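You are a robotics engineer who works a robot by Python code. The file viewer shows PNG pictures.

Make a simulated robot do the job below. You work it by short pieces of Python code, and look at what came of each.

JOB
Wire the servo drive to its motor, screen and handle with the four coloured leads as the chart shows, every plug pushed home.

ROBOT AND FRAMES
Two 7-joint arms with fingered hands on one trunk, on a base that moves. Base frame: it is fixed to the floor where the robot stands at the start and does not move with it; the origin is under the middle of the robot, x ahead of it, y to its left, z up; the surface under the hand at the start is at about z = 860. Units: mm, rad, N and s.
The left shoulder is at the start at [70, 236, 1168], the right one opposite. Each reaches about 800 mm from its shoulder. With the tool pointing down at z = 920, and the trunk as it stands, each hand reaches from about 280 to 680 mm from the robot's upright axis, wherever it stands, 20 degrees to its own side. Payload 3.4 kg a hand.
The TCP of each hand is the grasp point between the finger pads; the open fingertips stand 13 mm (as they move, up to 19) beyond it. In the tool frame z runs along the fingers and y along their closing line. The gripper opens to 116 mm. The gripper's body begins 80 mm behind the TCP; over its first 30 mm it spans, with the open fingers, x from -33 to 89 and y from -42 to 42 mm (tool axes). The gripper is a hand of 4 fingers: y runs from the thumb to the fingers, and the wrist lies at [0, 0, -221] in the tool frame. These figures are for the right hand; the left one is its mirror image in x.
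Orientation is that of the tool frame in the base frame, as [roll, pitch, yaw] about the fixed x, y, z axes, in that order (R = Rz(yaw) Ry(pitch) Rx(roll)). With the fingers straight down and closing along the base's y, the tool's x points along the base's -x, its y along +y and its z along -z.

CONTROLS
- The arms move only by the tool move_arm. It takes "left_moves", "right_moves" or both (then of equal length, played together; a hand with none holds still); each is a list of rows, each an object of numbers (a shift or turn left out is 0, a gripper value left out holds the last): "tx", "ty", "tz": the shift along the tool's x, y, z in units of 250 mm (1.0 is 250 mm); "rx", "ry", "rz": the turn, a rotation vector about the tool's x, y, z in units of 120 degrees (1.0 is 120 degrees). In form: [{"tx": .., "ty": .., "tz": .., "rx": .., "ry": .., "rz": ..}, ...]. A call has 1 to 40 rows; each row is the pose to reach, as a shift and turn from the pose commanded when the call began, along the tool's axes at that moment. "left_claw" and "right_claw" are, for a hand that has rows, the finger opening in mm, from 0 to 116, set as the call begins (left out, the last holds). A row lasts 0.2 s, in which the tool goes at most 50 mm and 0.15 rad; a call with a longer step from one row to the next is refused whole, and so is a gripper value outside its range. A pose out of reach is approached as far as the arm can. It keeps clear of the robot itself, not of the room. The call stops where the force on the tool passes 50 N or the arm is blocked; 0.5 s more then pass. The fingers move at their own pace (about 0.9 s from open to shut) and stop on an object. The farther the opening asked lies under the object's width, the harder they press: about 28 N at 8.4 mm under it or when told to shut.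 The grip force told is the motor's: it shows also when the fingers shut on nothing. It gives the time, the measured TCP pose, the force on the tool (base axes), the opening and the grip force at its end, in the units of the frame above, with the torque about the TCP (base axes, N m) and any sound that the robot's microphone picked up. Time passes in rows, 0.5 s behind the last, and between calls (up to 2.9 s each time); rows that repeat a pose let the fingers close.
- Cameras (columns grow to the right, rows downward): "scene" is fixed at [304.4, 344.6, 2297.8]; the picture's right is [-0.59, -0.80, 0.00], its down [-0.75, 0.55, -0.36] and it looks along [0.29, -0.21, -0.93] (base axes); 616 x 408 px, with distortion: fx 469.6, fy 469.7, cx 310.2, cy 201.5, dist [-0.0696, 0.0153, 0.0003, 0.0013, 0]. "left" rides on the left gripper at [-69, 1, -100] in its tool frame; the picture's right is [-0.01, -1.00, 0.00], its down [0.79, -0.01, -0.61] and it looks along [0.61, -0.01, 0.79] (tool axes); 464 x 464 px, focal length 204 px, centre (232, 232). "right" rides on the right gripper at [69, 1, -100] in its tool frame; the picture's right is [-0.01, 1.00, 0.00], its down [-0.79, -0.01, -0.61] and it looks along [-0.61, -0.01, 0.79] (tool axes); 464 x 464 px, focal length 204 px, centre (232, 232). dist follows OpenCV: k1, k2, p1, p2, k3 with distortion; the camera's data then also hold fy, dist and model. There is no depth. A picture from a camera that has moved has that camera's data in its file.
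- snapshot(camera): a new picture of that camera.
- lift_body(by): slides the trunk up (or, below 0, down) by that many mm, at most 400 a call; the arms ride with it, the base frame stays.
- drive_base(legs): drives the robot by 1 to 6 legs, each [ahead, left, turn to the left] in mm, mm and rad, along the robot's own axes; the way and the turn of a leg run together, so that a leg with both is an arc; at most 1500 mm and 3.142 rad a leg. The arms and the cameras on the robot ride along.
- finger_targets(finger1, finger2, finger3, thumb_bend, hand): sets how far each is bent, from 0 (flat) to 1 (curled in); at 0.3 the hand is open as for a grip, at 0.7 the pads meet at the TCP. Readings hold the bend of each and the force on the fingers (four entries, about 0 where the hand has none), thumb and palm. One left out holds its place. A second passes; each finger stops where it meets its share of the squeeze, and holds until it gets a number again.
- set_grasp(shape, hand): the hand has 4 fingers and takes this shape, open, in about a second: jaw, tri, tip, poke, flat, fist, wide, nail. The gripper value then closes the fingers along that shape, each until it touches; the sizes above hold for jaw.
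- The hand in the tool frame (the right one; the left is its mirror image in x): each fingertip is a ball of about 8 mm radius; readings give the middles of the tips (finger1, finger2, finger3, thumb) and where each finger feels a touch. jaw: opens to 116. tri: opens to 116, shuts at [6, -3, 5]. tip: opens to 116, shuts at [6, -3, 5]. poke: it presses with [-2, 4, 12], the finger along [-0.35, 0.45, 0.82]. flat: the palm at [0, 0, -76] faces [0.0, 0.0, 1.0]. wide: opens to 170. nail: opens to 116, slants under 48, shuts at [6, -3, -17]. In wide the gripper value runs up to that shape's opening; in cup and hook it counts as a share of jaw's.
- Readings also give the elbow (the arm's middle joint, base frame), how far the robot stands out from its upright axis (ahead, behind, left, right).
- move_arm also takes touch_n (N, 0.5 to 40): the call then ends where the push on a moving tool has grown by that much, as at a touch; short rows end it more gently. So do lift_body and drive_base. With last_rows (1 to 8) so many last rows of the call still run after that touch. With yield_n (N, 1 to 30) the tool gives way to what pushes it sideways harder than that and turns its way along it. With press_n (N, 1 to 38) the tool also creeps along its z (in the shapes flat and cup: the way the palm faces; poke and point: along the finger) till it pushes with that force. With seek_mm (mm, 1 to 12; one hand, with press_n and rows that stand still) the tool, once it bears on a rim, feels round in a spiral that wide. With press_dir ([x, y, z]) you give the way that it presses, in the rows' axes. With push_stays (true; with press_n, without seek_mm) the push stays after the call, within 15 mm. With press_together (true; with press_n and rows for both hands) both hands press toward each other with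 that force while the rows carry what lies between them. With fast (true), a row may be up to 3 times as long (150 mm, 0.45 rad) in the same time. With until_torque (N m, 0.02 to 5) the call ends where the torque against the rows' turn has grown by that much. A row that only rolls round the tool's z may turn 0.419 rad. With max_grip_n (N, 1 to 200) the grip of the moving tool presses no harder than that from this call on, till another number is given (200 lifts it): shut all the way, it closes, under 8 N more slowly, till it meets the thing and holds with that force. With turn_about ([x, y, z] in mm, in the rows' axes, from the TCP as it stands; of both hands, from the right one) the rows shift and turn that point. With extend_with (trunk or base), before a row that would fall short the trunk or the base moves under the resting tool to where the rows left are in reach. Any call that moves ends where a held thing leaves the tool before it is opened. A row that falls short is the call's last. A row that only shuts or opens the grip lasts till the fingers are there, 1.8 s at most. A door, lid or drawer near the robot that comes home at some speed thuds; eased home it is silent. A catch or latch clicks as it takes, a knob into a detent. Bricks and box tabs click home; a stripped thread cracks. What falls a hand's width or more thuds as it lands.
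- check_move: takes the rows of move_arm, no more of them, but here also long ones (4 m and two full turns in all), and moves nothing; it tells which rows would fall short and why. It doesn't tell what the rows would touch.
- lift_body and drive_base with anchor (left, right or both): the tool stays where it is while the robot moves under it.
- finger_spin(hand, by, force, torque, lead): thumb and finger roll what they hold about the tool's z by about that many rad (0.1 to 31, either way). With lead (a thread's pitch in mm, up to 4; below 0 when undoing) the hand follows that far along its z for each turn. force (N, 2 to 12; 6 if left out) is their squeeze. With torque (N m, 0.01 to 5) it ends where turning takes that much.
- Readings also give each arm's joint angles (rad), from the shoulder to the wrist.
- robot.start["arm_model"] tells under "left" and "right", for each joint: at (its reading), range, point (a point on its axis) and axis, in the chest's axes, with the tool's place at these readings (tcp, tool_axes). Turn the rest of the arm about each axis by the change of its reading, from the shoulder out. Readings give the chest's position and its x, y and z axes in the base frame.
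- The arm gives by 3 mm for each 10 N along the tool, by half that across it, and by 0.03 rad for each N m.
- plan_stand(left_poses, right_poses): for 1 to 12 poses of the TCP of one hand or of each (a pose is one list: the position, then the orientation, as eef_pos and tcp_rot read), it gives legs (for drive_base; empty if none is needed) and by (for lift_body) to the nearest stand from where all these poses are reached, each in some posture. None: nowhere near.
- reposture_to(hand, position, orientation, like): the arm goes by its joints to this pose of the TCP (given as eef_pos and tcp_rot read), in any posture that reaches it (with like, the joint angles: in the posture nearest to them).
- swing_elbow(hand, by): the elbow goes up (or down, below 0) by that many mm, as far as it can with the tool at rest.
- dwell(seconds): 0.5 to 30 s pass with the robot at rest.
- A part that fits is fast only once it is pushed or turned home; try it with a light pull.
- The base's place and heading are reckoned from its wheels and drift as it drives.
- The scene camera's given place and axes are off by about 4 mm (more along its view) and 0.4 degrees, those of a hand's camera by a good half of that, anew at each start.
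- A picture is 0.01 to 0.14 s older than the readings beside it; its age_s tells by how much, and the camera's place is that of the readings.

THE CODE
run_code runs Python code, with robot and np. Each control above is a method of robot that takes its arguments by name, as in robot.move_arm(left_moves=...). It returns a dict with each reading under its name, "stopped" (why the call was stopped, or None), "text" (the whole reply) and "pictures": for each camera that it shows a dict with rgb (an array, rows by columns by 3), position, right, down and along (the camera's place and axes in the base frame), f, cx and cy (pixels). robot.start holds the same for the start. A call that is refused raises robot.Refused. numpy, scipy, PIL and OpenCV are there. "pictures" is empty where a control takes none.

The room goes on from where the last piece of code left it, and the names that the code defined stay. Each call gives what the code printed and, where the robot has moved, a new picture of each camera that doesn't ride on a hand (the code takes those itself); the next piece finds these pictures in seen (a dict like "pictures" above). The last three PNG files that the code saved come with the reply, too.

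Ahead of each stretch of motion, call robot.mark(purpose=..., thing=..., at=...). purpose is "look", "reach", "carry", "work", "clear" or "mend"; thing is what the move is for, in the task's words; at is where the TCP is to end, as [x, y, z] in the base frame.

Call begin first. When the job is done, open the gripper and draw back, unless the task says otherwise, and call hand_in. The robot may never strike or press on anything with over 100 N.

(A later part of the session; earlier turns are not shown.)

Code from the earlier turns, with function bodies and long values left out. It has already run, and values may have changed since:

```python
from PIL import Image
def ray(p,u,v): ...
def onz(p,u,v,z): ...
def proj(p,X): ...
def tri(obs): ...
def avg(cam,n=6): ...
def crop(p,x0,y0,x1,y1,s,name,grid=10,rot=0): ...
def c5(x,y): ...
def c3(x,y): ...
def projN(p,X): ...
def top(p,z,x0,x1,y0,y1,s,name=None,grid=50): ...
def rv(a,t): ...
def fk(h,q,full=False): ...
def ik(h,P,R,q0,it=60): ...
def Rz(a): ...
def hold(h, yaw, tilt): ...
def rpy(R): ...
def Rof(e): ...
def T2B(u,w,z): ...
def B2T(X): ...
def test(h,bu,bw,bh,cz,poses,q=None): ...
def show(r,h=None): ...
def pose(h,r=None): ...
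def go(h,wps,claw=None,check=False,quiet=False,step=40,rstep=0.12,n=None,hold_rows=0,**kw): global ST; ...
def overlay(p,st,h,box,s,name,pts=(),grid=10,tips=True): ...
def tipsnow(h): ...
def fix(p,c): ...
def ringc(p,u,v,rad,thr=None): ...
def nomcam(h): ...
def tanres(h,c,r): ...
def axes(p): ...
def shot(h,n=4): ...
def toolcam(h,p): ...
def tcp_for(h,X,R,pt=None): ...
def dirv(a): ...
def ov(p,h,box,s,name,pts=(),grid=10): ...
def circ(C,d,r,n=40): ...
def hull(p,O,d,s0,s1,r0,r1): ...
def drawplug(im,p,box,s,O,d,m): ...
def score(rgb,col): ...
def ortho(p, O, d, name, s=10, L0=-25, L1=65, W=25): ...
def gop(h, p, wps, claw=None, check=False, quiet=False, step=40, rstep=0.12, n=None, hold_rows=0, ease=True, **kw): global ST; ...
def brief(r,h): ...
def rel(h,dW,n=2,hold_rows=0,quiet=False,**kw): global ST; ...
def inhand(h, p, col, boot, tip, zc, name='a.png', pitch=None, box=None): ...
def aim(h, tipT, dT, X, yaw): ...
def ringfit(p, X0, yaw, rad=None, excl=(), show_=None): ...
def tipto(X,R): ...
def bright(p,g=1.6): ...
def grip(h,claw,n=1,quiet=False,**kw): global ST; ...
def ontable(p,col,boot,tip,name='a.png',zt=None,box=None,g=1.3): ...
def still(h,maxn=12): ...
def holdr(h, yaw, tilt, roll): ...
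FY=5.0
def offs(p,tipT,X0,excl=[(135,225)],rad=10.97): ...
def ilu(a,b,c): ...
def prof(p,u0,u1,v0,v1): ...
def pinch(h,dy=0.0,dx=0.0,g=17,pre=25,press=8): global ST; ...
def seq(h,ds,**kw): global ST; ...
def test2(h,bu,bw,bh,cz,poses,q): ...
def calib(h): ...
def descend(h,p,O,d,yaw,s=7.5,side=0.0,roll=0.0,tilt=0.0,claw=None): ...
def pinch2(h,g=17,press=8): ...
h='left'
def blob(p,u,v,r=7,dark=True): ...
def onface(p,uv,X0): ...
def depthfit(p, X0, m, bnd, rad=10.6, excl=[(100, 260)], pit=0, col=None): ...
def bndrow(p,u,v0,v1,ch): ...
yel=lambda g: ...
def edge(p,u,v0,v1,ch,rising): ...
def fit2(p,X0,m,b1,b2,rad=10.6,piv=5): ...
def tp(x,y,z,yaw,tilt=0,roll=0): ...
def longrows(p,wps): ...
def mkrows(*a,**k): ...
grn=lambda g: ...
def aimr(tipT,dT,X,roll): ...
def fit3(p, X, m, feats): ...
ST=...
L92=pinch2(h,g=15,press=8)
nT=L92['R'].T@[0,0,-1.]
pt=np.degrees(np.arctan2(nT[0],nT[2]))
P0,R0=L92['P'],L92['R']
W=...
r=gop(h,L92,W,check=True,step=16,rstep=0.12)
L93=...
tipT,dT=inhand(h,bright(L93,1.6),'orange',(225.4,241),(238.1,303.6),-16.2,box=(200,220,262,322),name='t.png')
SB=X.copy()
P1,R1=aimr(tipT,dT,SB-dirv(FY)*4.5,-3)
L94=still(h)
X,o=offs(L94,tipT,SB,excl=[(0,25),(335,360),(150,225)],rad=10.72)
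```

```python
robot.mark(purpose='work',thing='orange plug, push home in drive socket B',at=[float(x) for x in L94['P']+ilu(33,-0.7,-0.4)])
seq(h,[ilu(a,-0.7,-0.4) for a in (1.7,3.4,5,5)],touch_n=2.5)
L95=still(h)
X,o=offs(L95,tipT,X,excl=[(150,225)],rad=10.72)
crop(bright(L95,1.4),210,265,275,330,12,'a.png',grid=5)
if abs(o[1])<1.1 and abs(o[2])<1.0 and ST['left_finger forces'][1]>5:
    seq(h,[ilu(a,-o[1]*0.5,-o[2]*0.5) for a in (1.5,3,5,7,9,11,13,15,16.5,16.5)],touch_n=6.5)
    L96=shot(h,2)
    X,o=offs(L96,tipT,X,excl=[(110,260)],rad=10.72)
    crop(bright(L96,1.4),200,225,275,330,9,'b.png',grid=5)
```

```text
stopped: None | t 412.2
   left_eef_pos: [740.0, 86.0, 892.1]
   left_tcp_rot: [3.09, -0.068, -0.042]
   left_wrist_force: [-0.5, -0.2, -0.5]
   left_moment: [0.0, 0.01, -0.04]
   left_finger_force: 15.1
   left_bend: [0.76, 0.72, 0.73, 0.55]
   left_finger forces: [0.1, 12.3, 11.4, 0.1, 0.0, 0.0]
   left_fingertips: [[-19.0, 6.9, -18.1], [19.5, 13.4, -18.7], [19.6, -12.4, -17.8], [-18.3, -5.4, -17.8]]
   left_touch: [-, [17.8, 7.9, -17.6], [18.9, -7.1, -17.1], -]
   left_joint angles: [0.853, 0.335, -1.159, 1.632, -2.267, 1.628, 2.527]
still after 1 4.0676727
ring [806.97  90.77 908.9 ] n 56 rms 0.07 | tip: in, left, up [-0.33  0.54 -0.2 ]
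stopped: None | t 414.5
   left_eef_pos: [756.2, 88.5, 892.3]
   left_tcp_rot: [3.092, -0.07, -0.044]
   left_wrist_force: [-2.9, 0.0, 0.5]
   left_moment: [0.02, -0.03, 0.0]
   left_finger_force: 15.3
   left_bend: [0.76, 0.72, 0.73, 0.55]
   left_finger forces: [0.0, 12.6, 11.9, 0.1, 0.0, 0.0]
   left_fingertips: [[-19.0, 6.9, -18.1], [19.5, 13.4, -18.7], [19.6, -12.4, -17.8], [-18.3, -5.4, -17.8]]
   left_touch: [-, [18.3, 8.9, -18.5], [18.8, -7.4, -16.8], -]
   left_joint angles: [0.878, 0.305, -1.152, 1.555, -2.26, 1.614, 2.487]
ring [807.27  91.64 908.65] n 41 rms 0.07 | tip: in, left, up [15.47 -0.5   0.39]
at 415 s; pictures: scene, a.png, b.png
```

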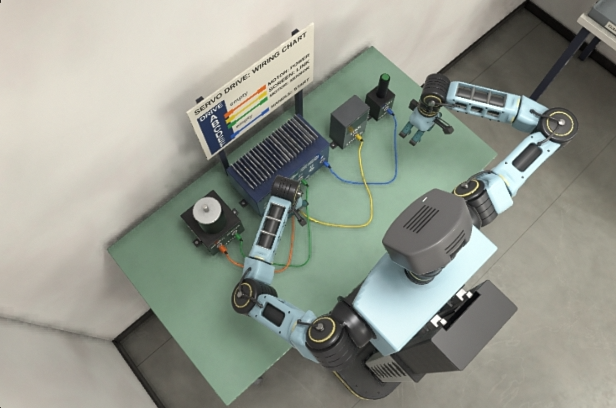

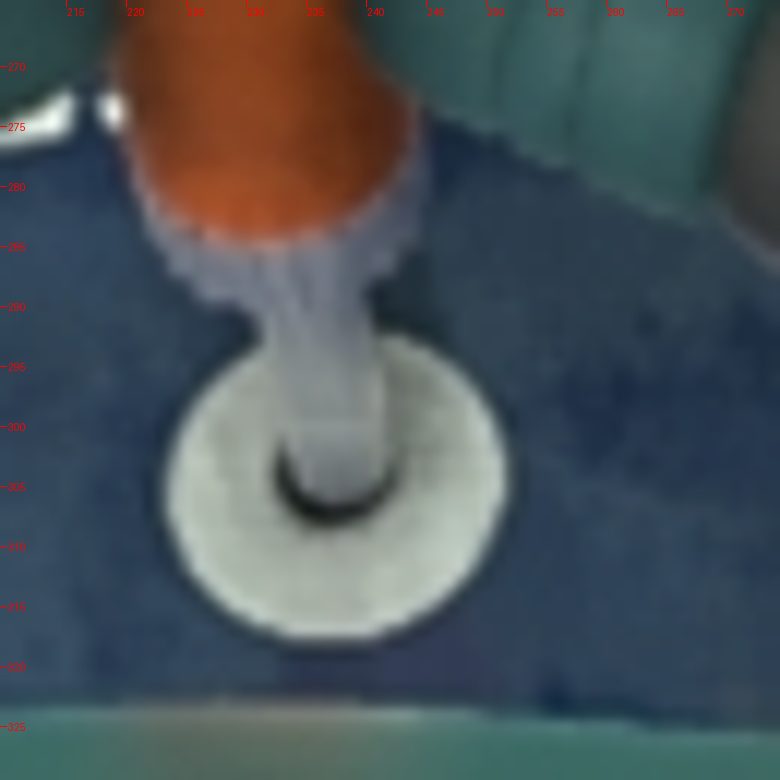

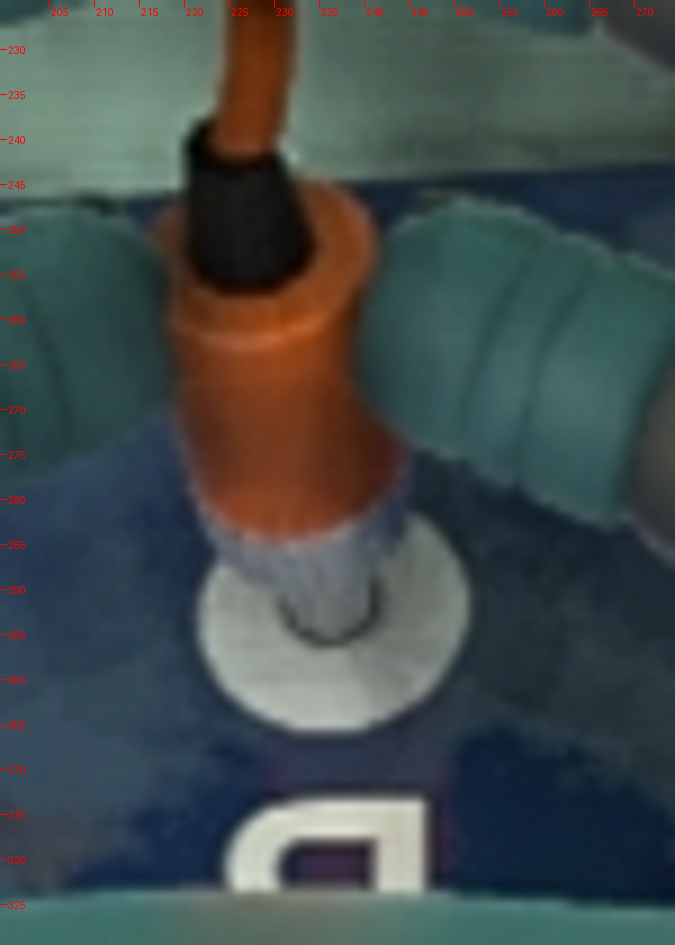

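```python
import inspect
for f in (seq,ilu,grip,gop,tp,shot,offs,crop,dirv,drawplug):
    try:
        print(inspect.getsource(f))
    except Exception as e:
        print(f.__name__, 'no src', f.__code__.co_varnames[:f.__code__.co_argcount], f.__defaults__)
print(h, FY, X, tipT)
p=shot(h,2)
print(type(p), p.keys() if isinstance(p,dict) else None)
```

```text
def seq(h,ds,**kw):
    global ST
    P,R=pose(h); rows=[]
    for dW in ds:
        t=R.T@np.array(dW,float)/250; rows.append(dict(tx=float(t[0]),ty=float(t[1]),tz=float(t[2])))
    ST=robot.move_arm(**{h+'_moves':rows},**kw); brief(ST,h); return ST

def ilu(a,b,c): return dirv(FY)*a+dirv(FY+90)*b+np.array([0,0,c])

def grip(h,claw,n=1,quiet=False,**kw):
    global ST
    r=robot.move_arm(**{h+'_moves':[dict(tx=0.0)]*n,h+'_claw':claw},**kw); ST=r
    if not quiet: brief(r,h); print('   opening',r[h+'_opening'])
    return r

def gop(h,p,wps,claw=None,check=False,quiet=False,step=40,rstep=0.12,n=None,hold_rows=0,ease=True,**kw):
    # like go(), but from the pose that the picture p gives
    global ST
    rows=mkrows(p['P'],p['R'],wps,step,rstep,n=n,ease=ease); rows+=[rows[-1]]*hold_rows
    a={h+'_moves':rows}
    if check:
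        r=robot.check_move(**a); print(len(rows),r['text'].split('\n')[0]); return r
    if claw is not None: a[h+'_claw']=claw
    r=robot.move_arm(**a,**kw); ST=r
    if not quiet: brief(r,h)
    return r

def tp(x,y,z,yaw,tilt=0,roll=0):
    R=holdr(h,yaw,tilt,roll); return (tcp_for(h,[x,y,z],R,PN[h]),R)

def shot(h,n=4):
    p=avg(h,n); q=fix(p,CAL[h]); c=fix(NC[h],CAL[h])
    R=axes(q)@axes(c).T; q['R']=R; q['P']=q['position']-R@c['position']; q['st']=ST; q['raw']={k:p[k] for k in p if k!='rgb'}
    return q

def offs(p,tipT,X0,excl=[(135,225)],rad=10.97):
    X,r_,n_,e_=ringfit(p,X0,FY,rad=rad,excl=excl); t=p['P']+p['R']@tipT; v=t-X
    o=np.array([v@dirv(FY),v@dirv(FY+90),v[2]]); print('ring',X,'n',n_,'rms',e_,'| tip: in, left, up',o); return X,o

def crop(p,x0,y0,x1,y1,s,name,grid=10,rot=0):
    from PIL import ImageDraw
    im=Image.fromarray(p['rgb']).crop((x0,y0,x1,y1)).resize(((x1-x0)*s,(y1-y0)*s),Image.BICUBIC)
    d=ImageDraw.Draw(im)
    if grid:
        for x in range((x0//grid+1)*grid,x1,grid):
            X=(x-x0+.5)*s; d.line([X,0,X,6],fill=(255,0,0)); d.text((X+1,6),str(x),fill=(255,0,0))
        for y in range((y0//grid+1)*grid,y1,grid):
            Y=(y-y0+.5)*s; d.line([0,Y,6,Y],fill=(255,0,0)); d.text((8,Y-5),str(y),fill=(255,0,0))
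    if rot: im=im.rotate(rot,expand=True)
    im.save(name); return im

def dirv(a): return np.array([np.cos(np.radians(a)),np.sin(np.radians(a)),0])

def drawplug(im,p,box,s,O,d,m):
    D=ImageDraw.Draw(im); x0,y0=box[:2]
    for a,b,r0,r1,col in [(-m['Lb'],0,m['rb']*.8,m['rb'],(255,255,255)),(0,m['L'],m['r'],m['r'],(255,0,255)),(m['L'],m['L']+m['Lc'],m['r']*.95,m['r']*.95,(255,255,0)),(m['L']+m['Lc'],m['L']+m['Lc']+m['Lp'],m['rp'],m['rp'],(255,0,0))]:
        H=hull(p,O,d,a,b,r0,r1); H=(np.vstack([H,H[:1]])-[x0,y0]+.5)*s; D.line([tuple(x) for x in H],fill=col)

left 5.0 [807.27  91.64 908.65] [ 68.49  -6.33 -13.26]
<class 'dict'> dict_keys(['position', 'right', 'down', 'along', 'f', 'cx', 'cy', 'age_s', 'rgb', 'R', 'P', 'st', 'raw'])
at 415 s; pictures: none, as the robot has not moved
```

```python
robot.mark(purpose="work",thing="orange plug into socket B of the servo drive",at=[769,89.5,892])
r=seq(h,[ilu(a,0,-0.03*a) for a in (1,2,3.5,5,6.5,8,9.5,11,12.5,14,15.5,15.5)],touch_n=16,max_grip_n=24)
print(r['text'][:900])
L97=shot(h,2)
X,o=offs(L97,tipT,X,excl=[(100,270)],rad=10.72)
crop(L97,190,215,285,340,7,'a.png')
Image.fromarray(L97['rgb']).resize((928,928)).save('b.png')
```

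```text
stopped: None | t 417.2
   left_eef_pos: [768.8, 89.7, 891.7]
   left_tcp_rot: [3.092, -0.072, -0.046]
   left_wrist_force: [-9.5, -0.3, 1.3]
   left_moment: [-0.01, -0.16, 0.03]
   left_finger_force: 24.0
   left_bend: [0.76, 0.73, 0.73, 0.56]
   left_finger forces: [0.1, 20.4, 19.8, 0.0, 0.0, 0.1]
   left_fingertips: [[-19.5, 6.1, -17.0], [19.5, 13.4, -18.7], [18.7, -11.2, -19.3], [-18.6, -4.9, -18.0]]
   left_touch: [-, [18.0, 8.0, -18.4], [19.5, -7.0, -17.7], -]
   left_joint angles: [0.899, 0.284, -1.148, 1.489, -2.253, 1.597, 2.449]
   heard: snap
time_s: 417.2
left_eef_pos: [768.8, 89.7, 891.7]
left_tcp_rot: [3.092, -0.072, -0.046]
left_wrist_force: [-9.5, -0.3, 1.3]
left_moment: [-0.01, -0.16, 0.03]
left_opening: 0.9
left_finger_force: 24.0
left_shape: nail
left_bend: [0.76, 0.73, 0.73, 0.56]
left_finger forces: [0.1, 20.4, 19.8, 0.0, 0.0, 0.1]
left_fingertips: [[-19.5, 6.1, -17.0], [19.5, 13.4, -18.7], [18.7, -11.2, -19.3], [-18.6, -4.9, -18.0]]
left_touch: [-, [18.0, 8.0, -18.4], [19.5, -7.0, -17.7], -]
left_joint angles: [0.899, 0.284, -1.148, 1.489, -2.253, 1.597, 2.449]
left_elbow: [552.4, 328.7, 1095.9]
right_eef_pos: [670.8, -338.3, 1061.8]
right_tcp_rot: [-3.139, -0.001, -2.962]
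right_wrist_force: [0.1, 0.2, 0.3]
right_moment: [-0.01, 0.01, -0.01]
right_opening: 33.8
right_finger_force: 0.1
right_shape: nail
right_bend: [0.61, 0.62, 0.62, 0.48]
right_finger forces: [0.1, 0.0, 0.1, 0.0, 0.1, 0.1]
right_fingertips: [[19.1,
ring [806.56  91.9  909.91] n 31 rms 0.08 | tip: in, left, up [28.72 -0.2  -0.44]
at 417 s; pictures: scene, a.png, b.png
```

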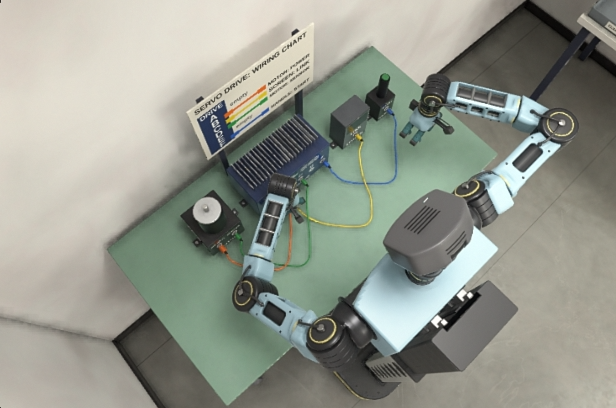

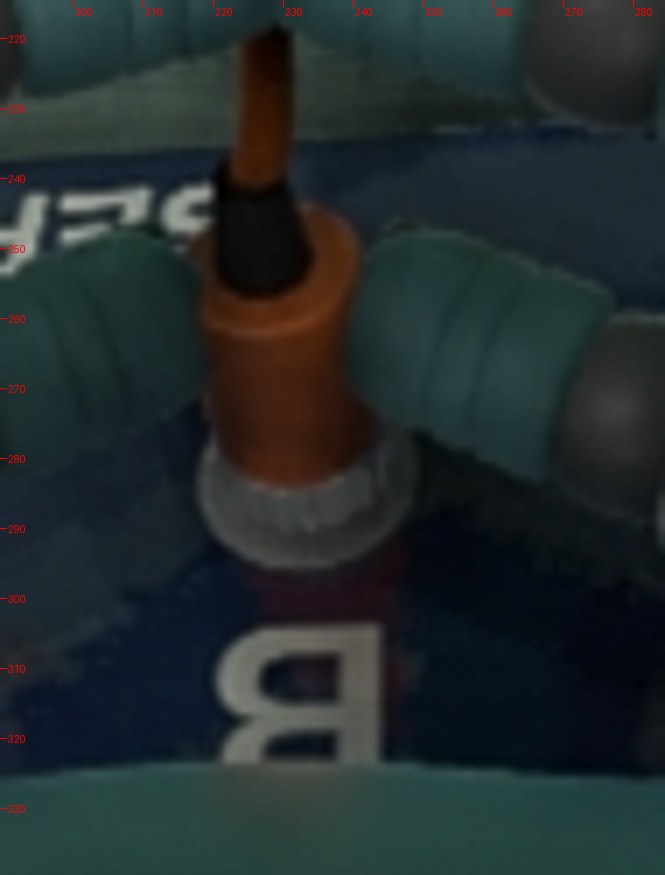

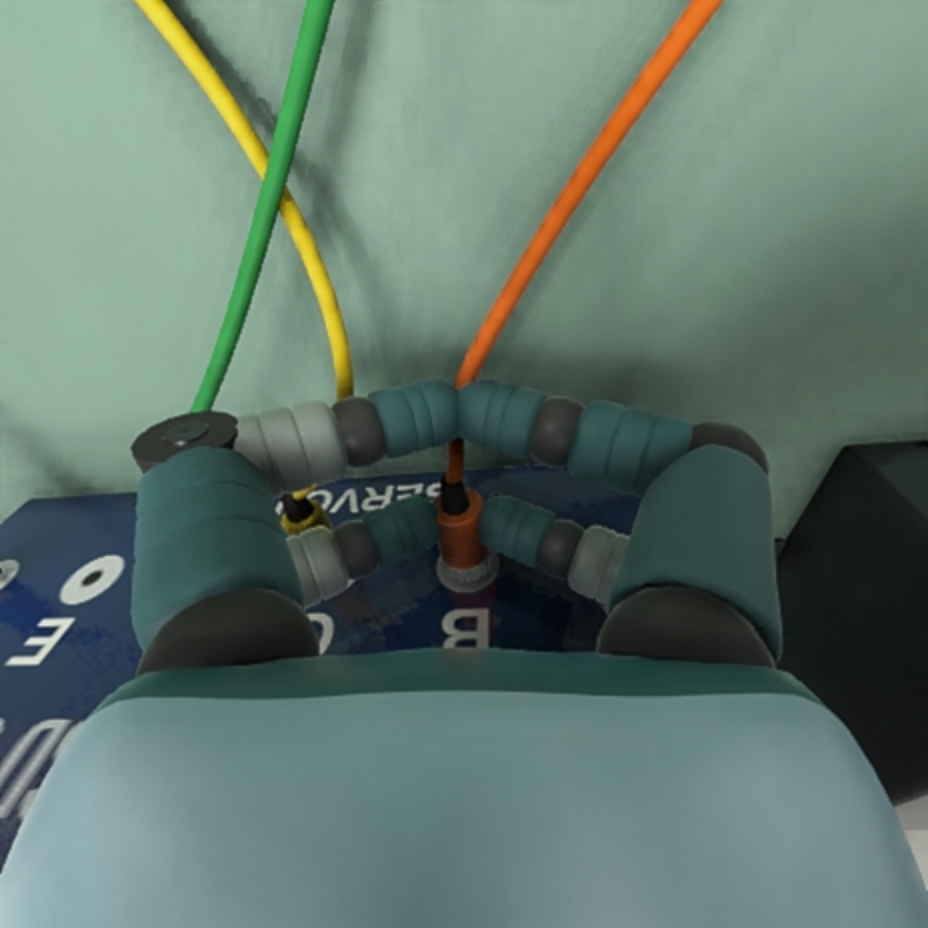

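```python
P0=np.array(ST['left_eef_pos'])
r=seq(h,[ilu(a,0,-0.03*a) for a in (1,2,3,4,4)],touch_n=8)
print('moved',(np.array(r['left_eef_pos'])-P0)@dirv(FY))
F=-np.array(r['left_wrist_force'])@dirv(FY); b=F/2+1.2
print(F,b)
L98=shot(h,1)
r=seq(h,[ilu(-a,0,0.1*a) for a in (b*.4,b*.75,b,b,b)])
print('moved',(np.array(r['left_eef_pos'])-P0)@dirv(FY))
L99=shot(h,2)
X,o=offs(L99,tipT,X,excl=[(100,270)],rad=10.72)
a=crop(L98,200,225,275,330,7,'a.png'); c=crop(L99,200,225,275,330,7,'a.png')
im=Image.new('RGB',(a.width*2,a.height)); im.paste(a,(0,0)); im.paste(c,(a.width,0)); im.save('a.png')
```

```text
stopped: None | t 418.4
   left_eef_pos: [769.4, 88.9, 892.0]
   left_tcp_rot: [3.091, -0.074, -0.046]
   left_wrist_force: [-16.0, 1.4, 1.1]
   left_moment: [-0.01, -0.31, 0.02]
   left_finger_force: 23.9
   left_bend: [0.76, 0.73, 0.73, 0.56]
   left_finger forces: [0.0, 20.0, 21.0, 0.0, 0.0, 0.0]
   left_fingertips: [[-19.5, 6.1, -17.0], [19.5, 13.4, -18.7], [18.7, -11.2, -19.3], [-18.6, -4.9, -18.0]]
   left_touch: [-, [17.2, 7.6, -18.2], [19.1, -7.2, -17.9], -]
   left_joint angles: [0.901, 0.279, -1.148, 1.477, -2.255, 1.593, 2.443]
moved 0.5279922246569437
15.817097129621207 9.108548564810603
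stopped: None | t 419.6
   left_eef_pos: [768.9, 88.8, 892.7]
   left_tcp_rot: [3.091, -0.072, -0.042]
   left_wrist_force: [2.0, 1.1, 1.2]
   left_mean force: [-0.09, 1.2, -0.02]
   left_moment: [-0.05, 0.0, 0.04]
   left_finger_force: 24.4
   left_bend: [0.76, 0.73, 0.73, 0.56]
   left_finger forces: [0.0, 19.9, 20.2, 0.0, 0.1, 0.0]
   left_fingertips: [[-19.5, 6.1, -17.0], [19.5, 13.4, -18.7], [18.7, -11.2, -19.3], [-18.6, -4.9, -18.0]]
   left_touch: [-, [17.7, 8.7, -18.7], [18.8, -7.1, -18.4], -]
   left_joint angles: [0.895, 0.288, -1.147, 1.504, -2.255, 1.602, 2.463]
moved 0.021179301336304367
ring [807.79  91.33 907.98] n 30 rms 0.12 | tip: in, left, up [27.49  0.2   1.09]
at 420 s; pictures: scene, a.png
```

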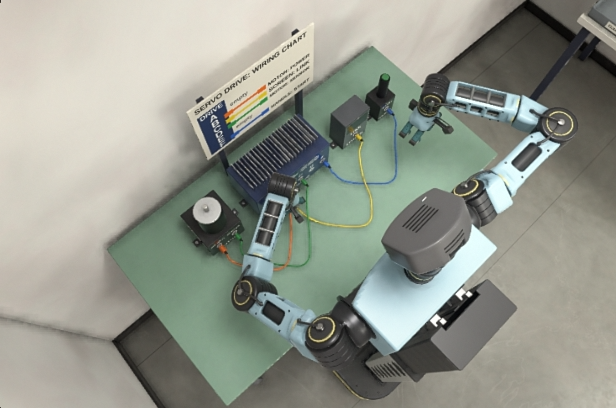

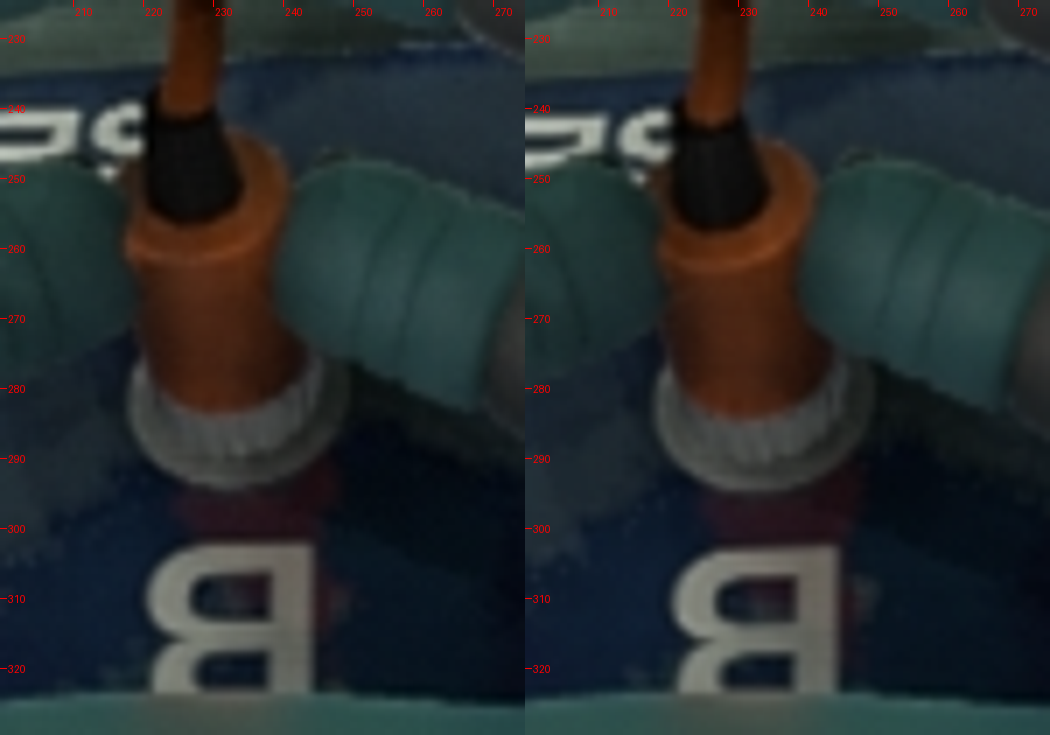

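```python
P1=np.array(ST['left_eef_pos'])
r=seq(h,[ilu(-a,0,0.1*a) for a in (0.8,1.5,1.5,1.5)])
mv=(np.array(r['left_eef_pos'])-P1)@dirv(FY); Fp=np.array(r['left_wrist_force'])@dirv(FY)
print('moved',mv,'pull',Fp)
L100=shot(h,2)
c=crop(L100,200,225,275,330,7,'a.png')
```

```text
stopped: None | t 420.4
   left_eef_pos: [768.6, 88.9, 892.8]
   left_tcp_rot: [3.091, -0.069, -0.041]
   left_wrist_force: [6.7, 2.0, 0.3]
   left_mean force: [5.95, 0.89, -0.13]
   left_moment: [-0.03, 0.1, 0.03]
   left_finger_force: 24.8
   left_bend: [0.76, 0.73, 0.73, 0.56]
   left_finger forces: [0.1, 19.6, 19.4, 0.0, 0.0, 0.0]
   left_fingertips: [[-19.5, 6.1, -17.0], [19.5, 13.4, -18.7], [18.7, -11.2, -19.3], [-18.6, -4.9, -18.0]]
   left_touch: [-, [18.3, 8.0, -18.0], [19.2, -6.5, -18.1], -]
   left_joint angles: [0.895, 0.29, -1.147, 1.51, -2.255, 1.606, 2.466]
moved -0.29014283515271183 pull 6.848815962710011
at 420 s; pictures: scene, a.png
```

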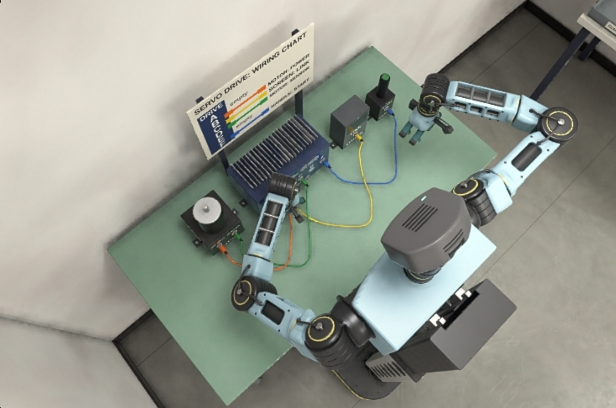

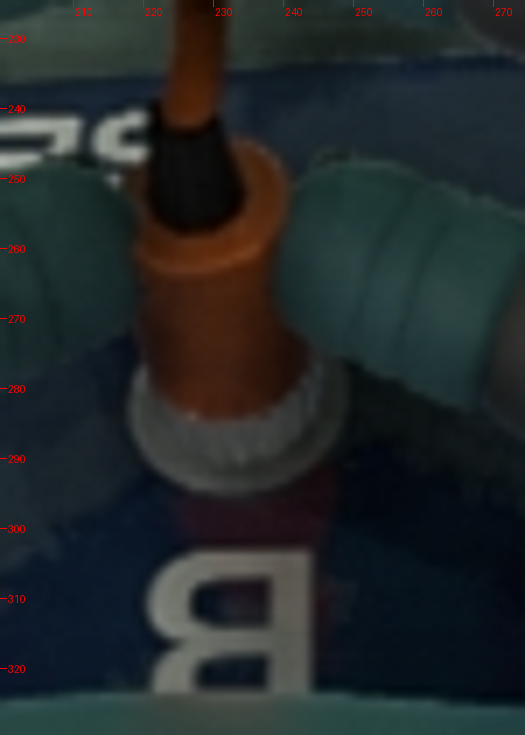

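```python
robot.mark(purpose="clear",thing="orange plug in socket B",at=[640,170,1030])
r=grip(h,24,max_grip_n=200)
L101=shot(h,3)
c=crop(L101,170,170,300,330,6,'a.png')
Image.fromarray(L101['rgb']).resize((928,928)).save('b.png')
print(L101['P'])
```

```text
stopped: None | t 422.8
   left_eef_pos: [767.5, 89.6, 893.2]
   left_tcp_rot: [3.09, -0.072, -0.041]
   left_wrist_force: [0.2, 0.7, -0.1]
   left_mean force: [1.15, 0.09, -0.34]
   left_moment: [0.01, -0.02, -0.03]
   left_finger_force: 0.1
   left_bend: [0.66, 0.66, 0.66, 0.48]
   left_finger forces: [0.0, 0.0, 0.1, 0.0, 0.1, 0.1]
   left_fingertips: [[-19.0, 20.4, -17.3], [19.5, 21.0, -17.8], [18.9, -20.2, -17.1], [-19.4, -21.7, -17.1]]
   left_joint angles: [0.895, 0.29, -1.147, 1.506, -2.255, 1.604, 2.461]
   opening 24.8
[766.14  88.8  893.55]
at 423 s; pictures: scene, a.png, b.png
```

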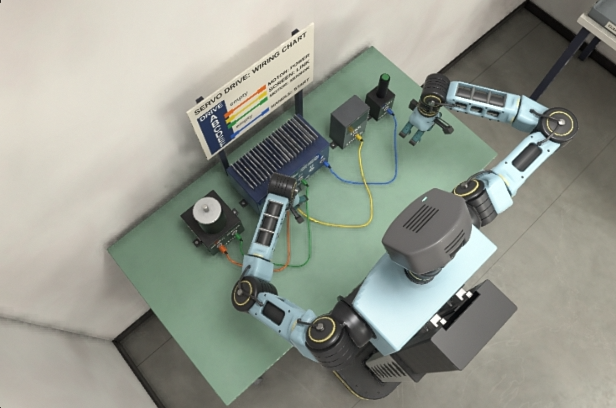

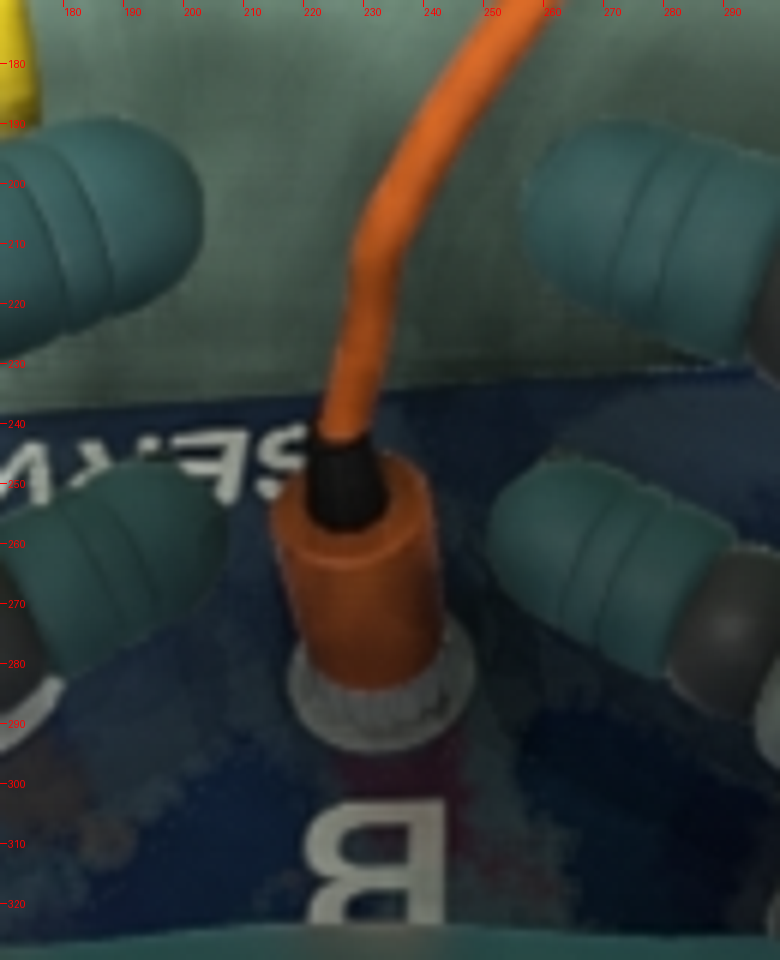

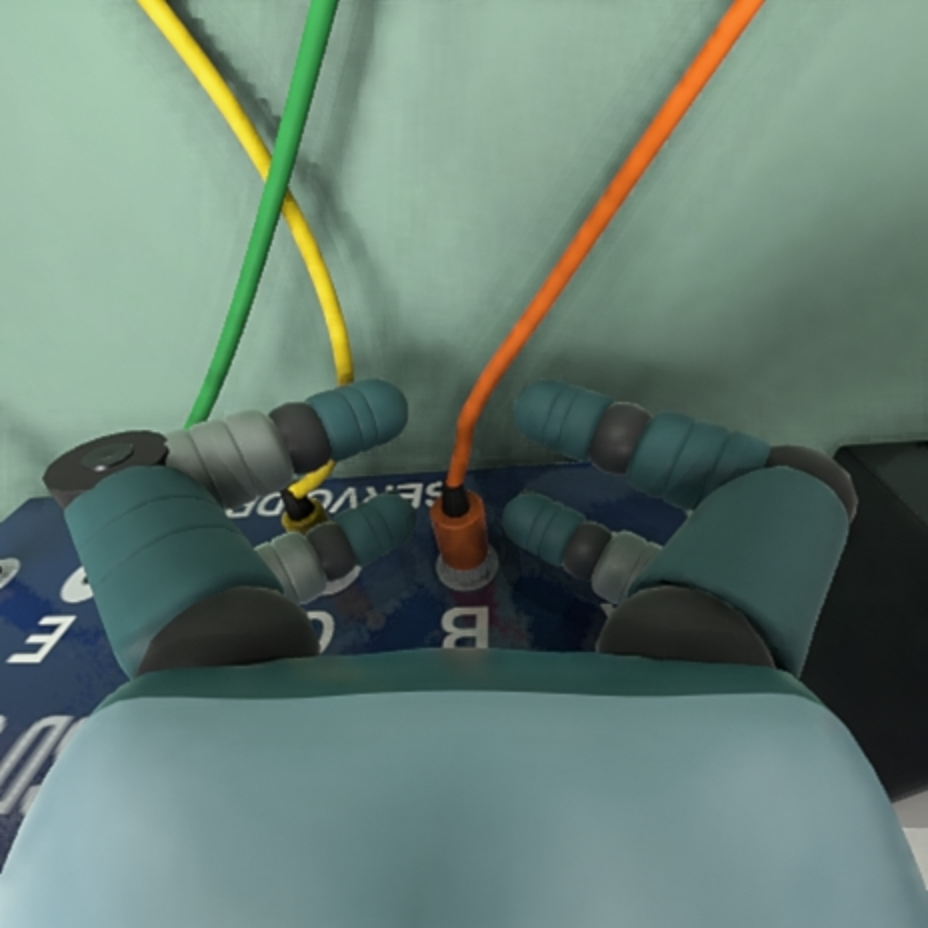

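```python
p=L101; P0=p['P']; R0=p['R']
r=gop(h,p,[(P0+ilu(-4,0,28),R0),(P0+ilu(-45,8,75),R0)])
L102=shot(h,3)
p=L102
wp=[tp(640,170,1040,0)]
rows=mkrows(p['P'],p['R'],wp,40,0.12)
print(len(rows), robot.check_move(left_moves=rows)['text'].split('\n')[0])
r=robot.move_arm(left_moves=rows,right_moves=[dict(tx=0.0)]*len(rows),left_claw=90,right_claw=90); ST=r; brief(r,'left'); print(r['left_opening'],r['right_opening'])
L103=shot(h,4)
Image.fromarray(L102['rgb']).resize((928,928),Image.BICUBIC).save('a.png')
Image.fromarray(L103['rgb']).resize((928,928),Image.BICUBIC).save('b.png')
```

```text
stopped: None | t 424.3
   left_eef_pos: [719.5, 92.1, 968.3]
   left_tcp_rot: [3.091, -0.074, -0.042]
   left_wrist_force: [0.3, 0.1, -0.1]
   left_moment: [-0.01, 0.01, 0.03]
   left_finger_force: 0.2
   left_bend: [0.66, 0.66, 0.66, 0.48]
   left_finger forces: [0.0, 0.0, 0.0, 0.0, 0.1, 0.1]
   left_fingertips: [[-19.0, 20.4, -17.3], [18.5, 20.3, -17.4], [18.9, -20.2, -17.1], [-19.1, -20.3, -17.3]]
   left_joint angles: [0.92, 0.375, -1.077, 1.831, -2.168, 1.815, 2.627]
6 every row is in reach
stopped: None | t 426.6
   left_eef_pos: [623.5, 170.5, 1024.8]
   left_tcp_rot: [-3.136, 0.001, 0.001]
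   left_wrist_force: [0.4, 0.2, 0.8]
   left_moment: [-0.04, 0.0, 0.03]
   left_finger_force: 0.0
   left_bend: [0.39, 0.39, 0.39, 0.39]
   left_finger forces: [0.0, 0.1, 0.1, 0.0, 0.0, 0.0]
   left_fingertips: [[-18.8, 53.3, 5.5], [19.5, 52.7, 4.0], [18.8, -52.9, 5.3], [-18.9, -53.2, 3.8]]
   left_joint angles: [1.147, 0.777, -1.199, 2.279, -1.761, 1.817, 2.899]
89.0 88.6
at 427 s; pictures: scene, a.png, b.png
```

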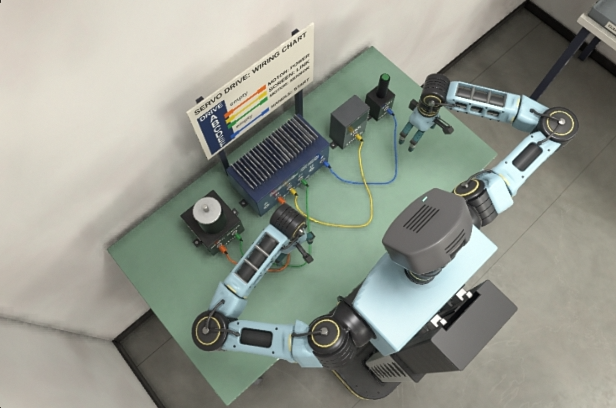

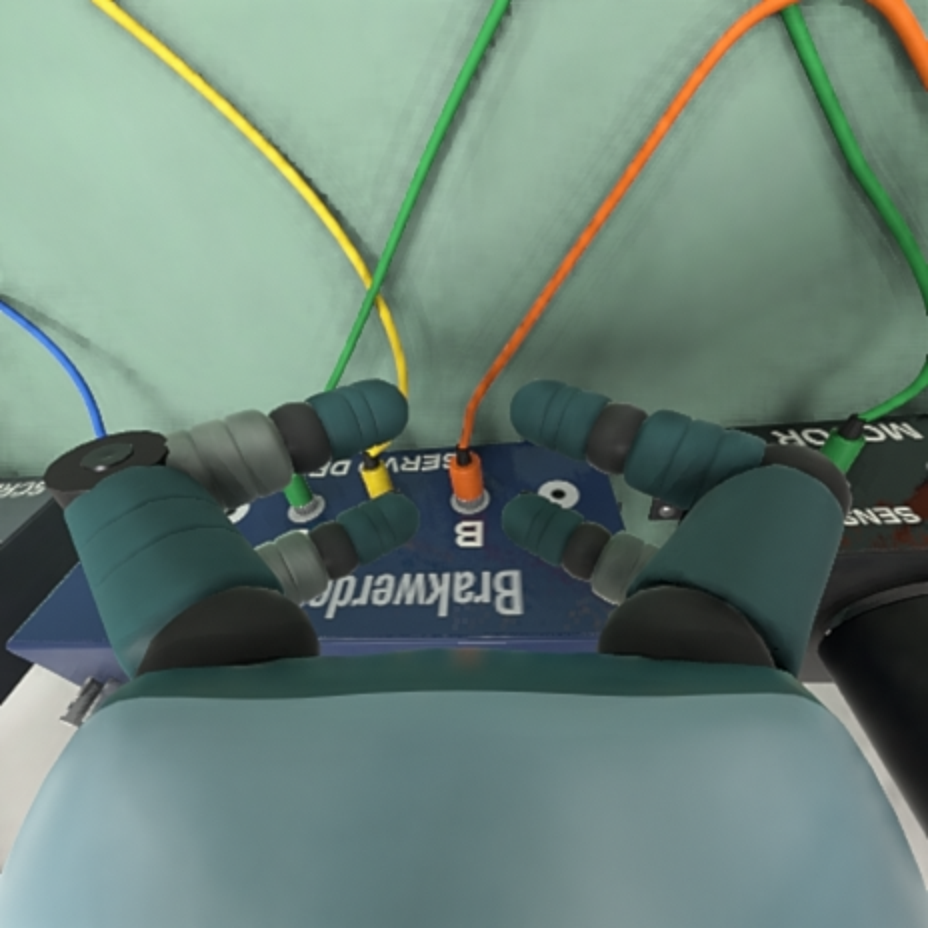

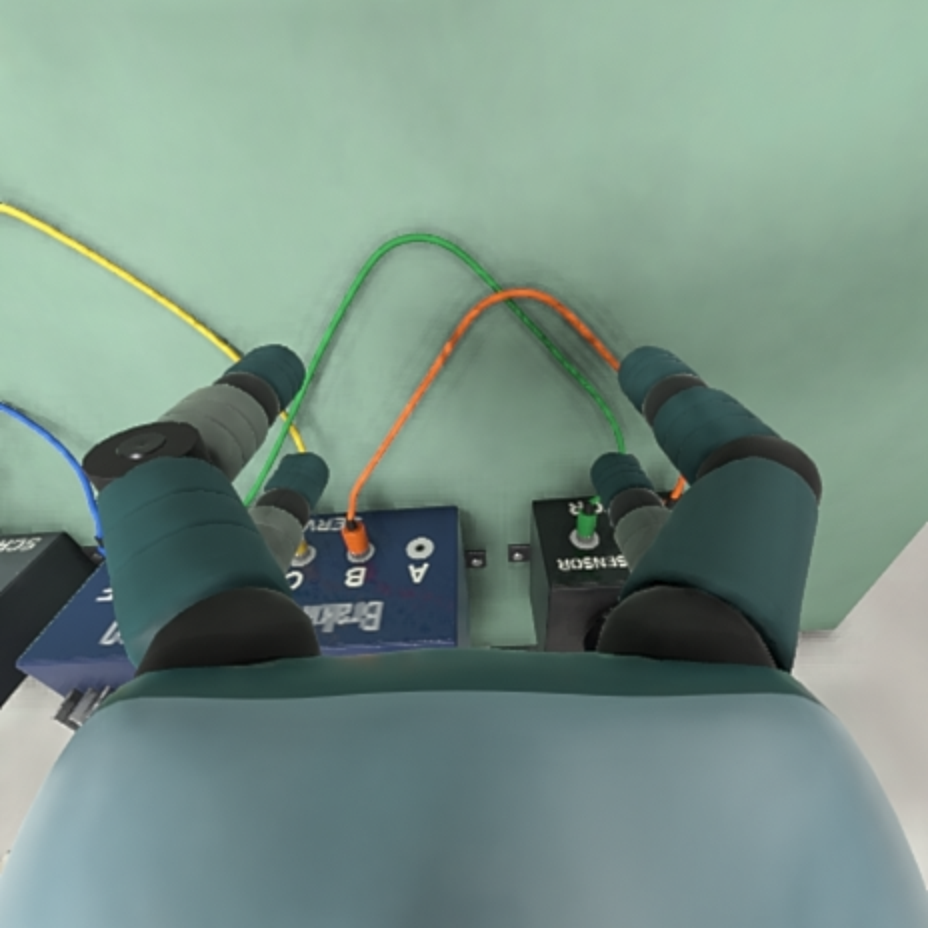

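```python
S=avg('scene',10)
crop(S,180,15,420,290,5,'a.png',grid=0)
Rr=avg('right',4)
Image.fromarray(Rr['rgb']).resize((928,928),Image.BICUBIC).save('b.png')
crop(L102,110,200,300,300,6,'c.png',grid=0,rot=180)
```

```text
at 427 s; pictures: a.png, b.png, c.png
```

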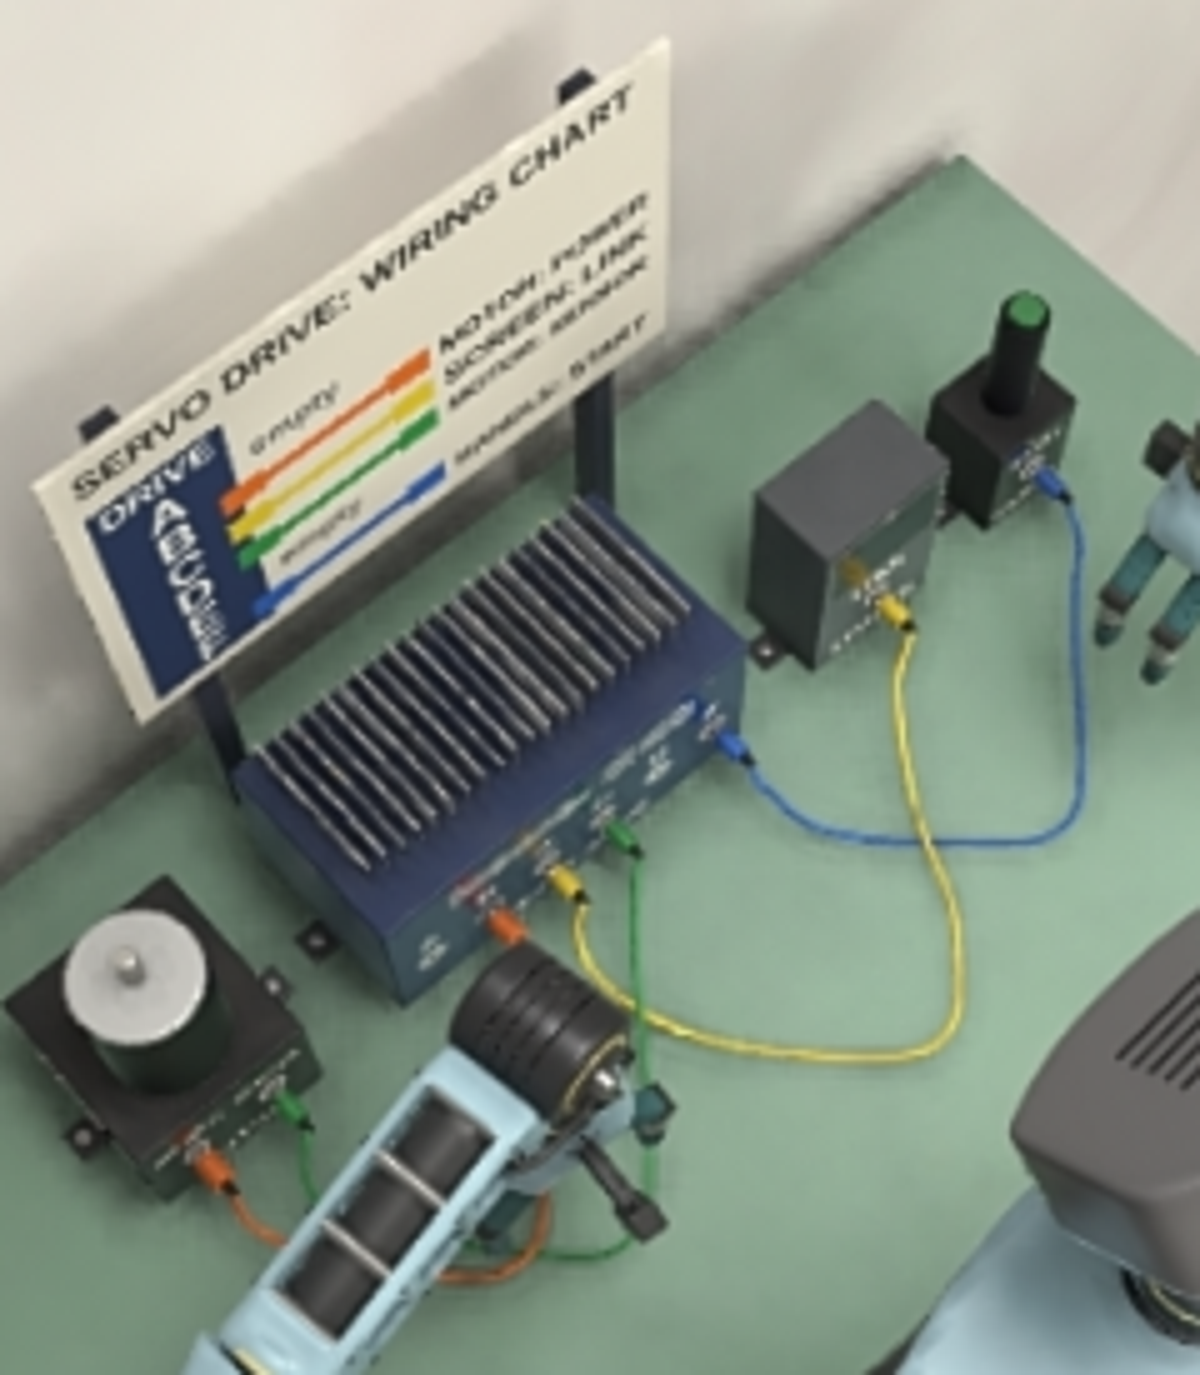

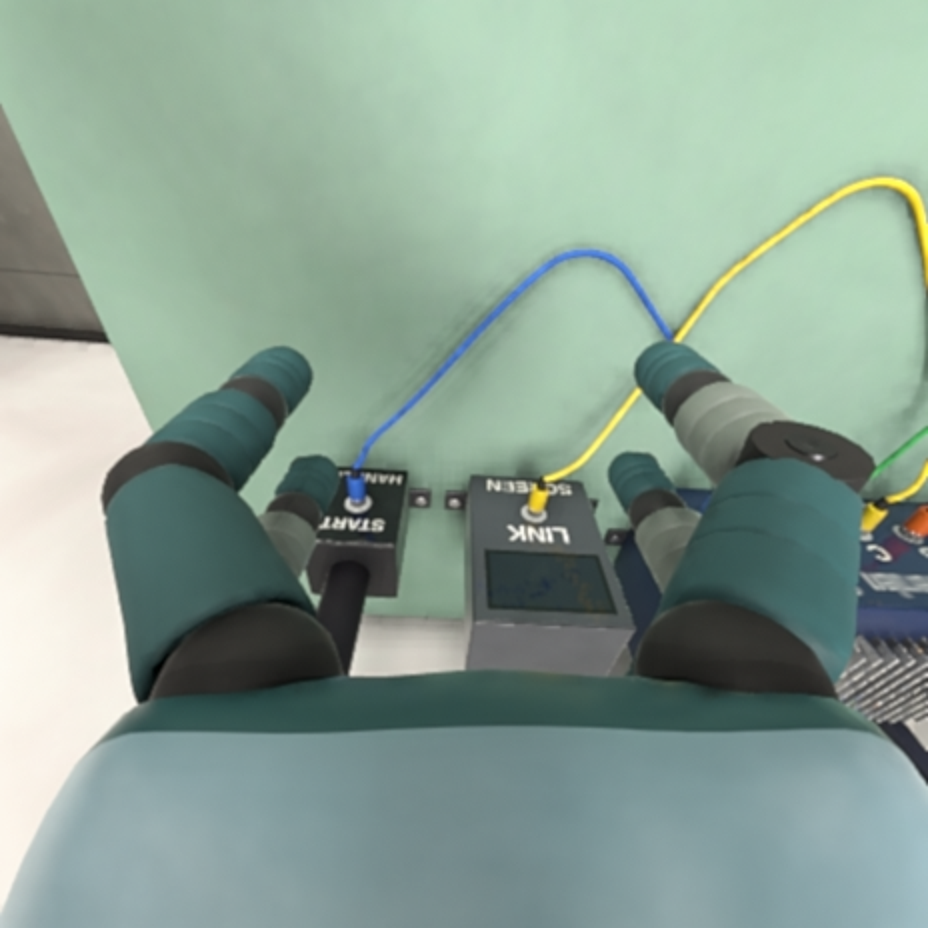

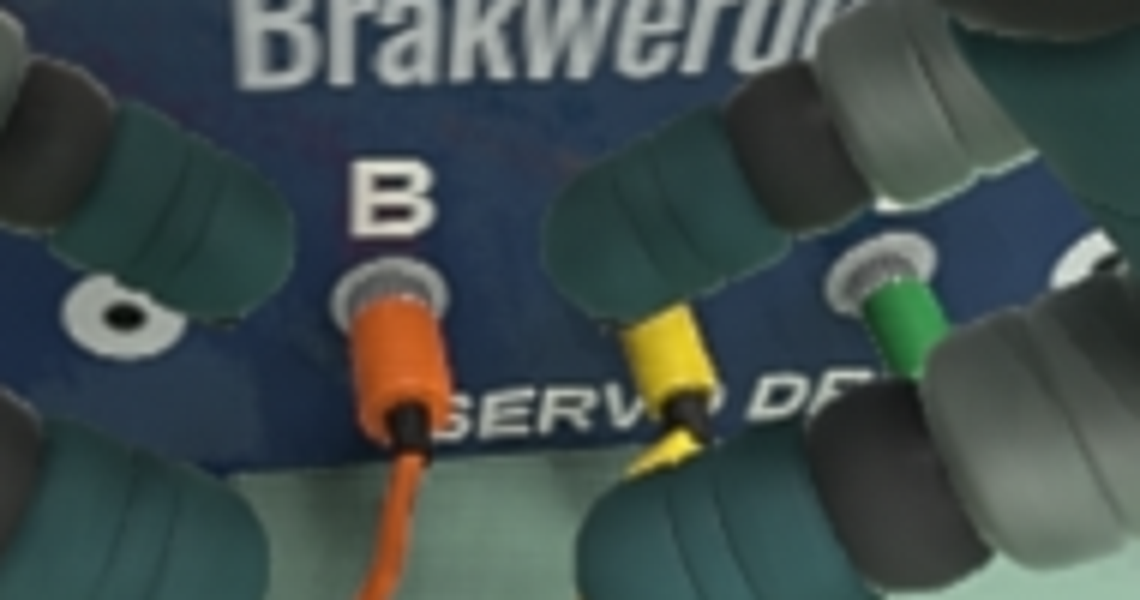

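```python
Rr=avg('right',12); Ll=avg('left',12)
ims=[crop(Rr,160,225,200,270,12,'a.png',grid=0,rot=180),crop(Rr,250,228,290,273,12,'a.png',grid=0,rot=180),crop(Rr,422,238,462,283,12,'a.png',grid=0,rot=180),
     crop(Ll,135,252,175,297,12,'a.png',grid=0,rot=180),crop(Ll,160,250,200,295,12,'a.png',grid=0,rot=180),crop(Ll,272,240,312,285,12,'a.png',grid=0,rot=180)]
W,H=ims[0].size; im=Image.new('RGB',(W*3,H*2))
for i,m in enumerate(ims): im.paste(m,((i%3)*W,(i//3)*H))
im.save('a.png')
```

```text
at 427 s; pictures: a.png
```

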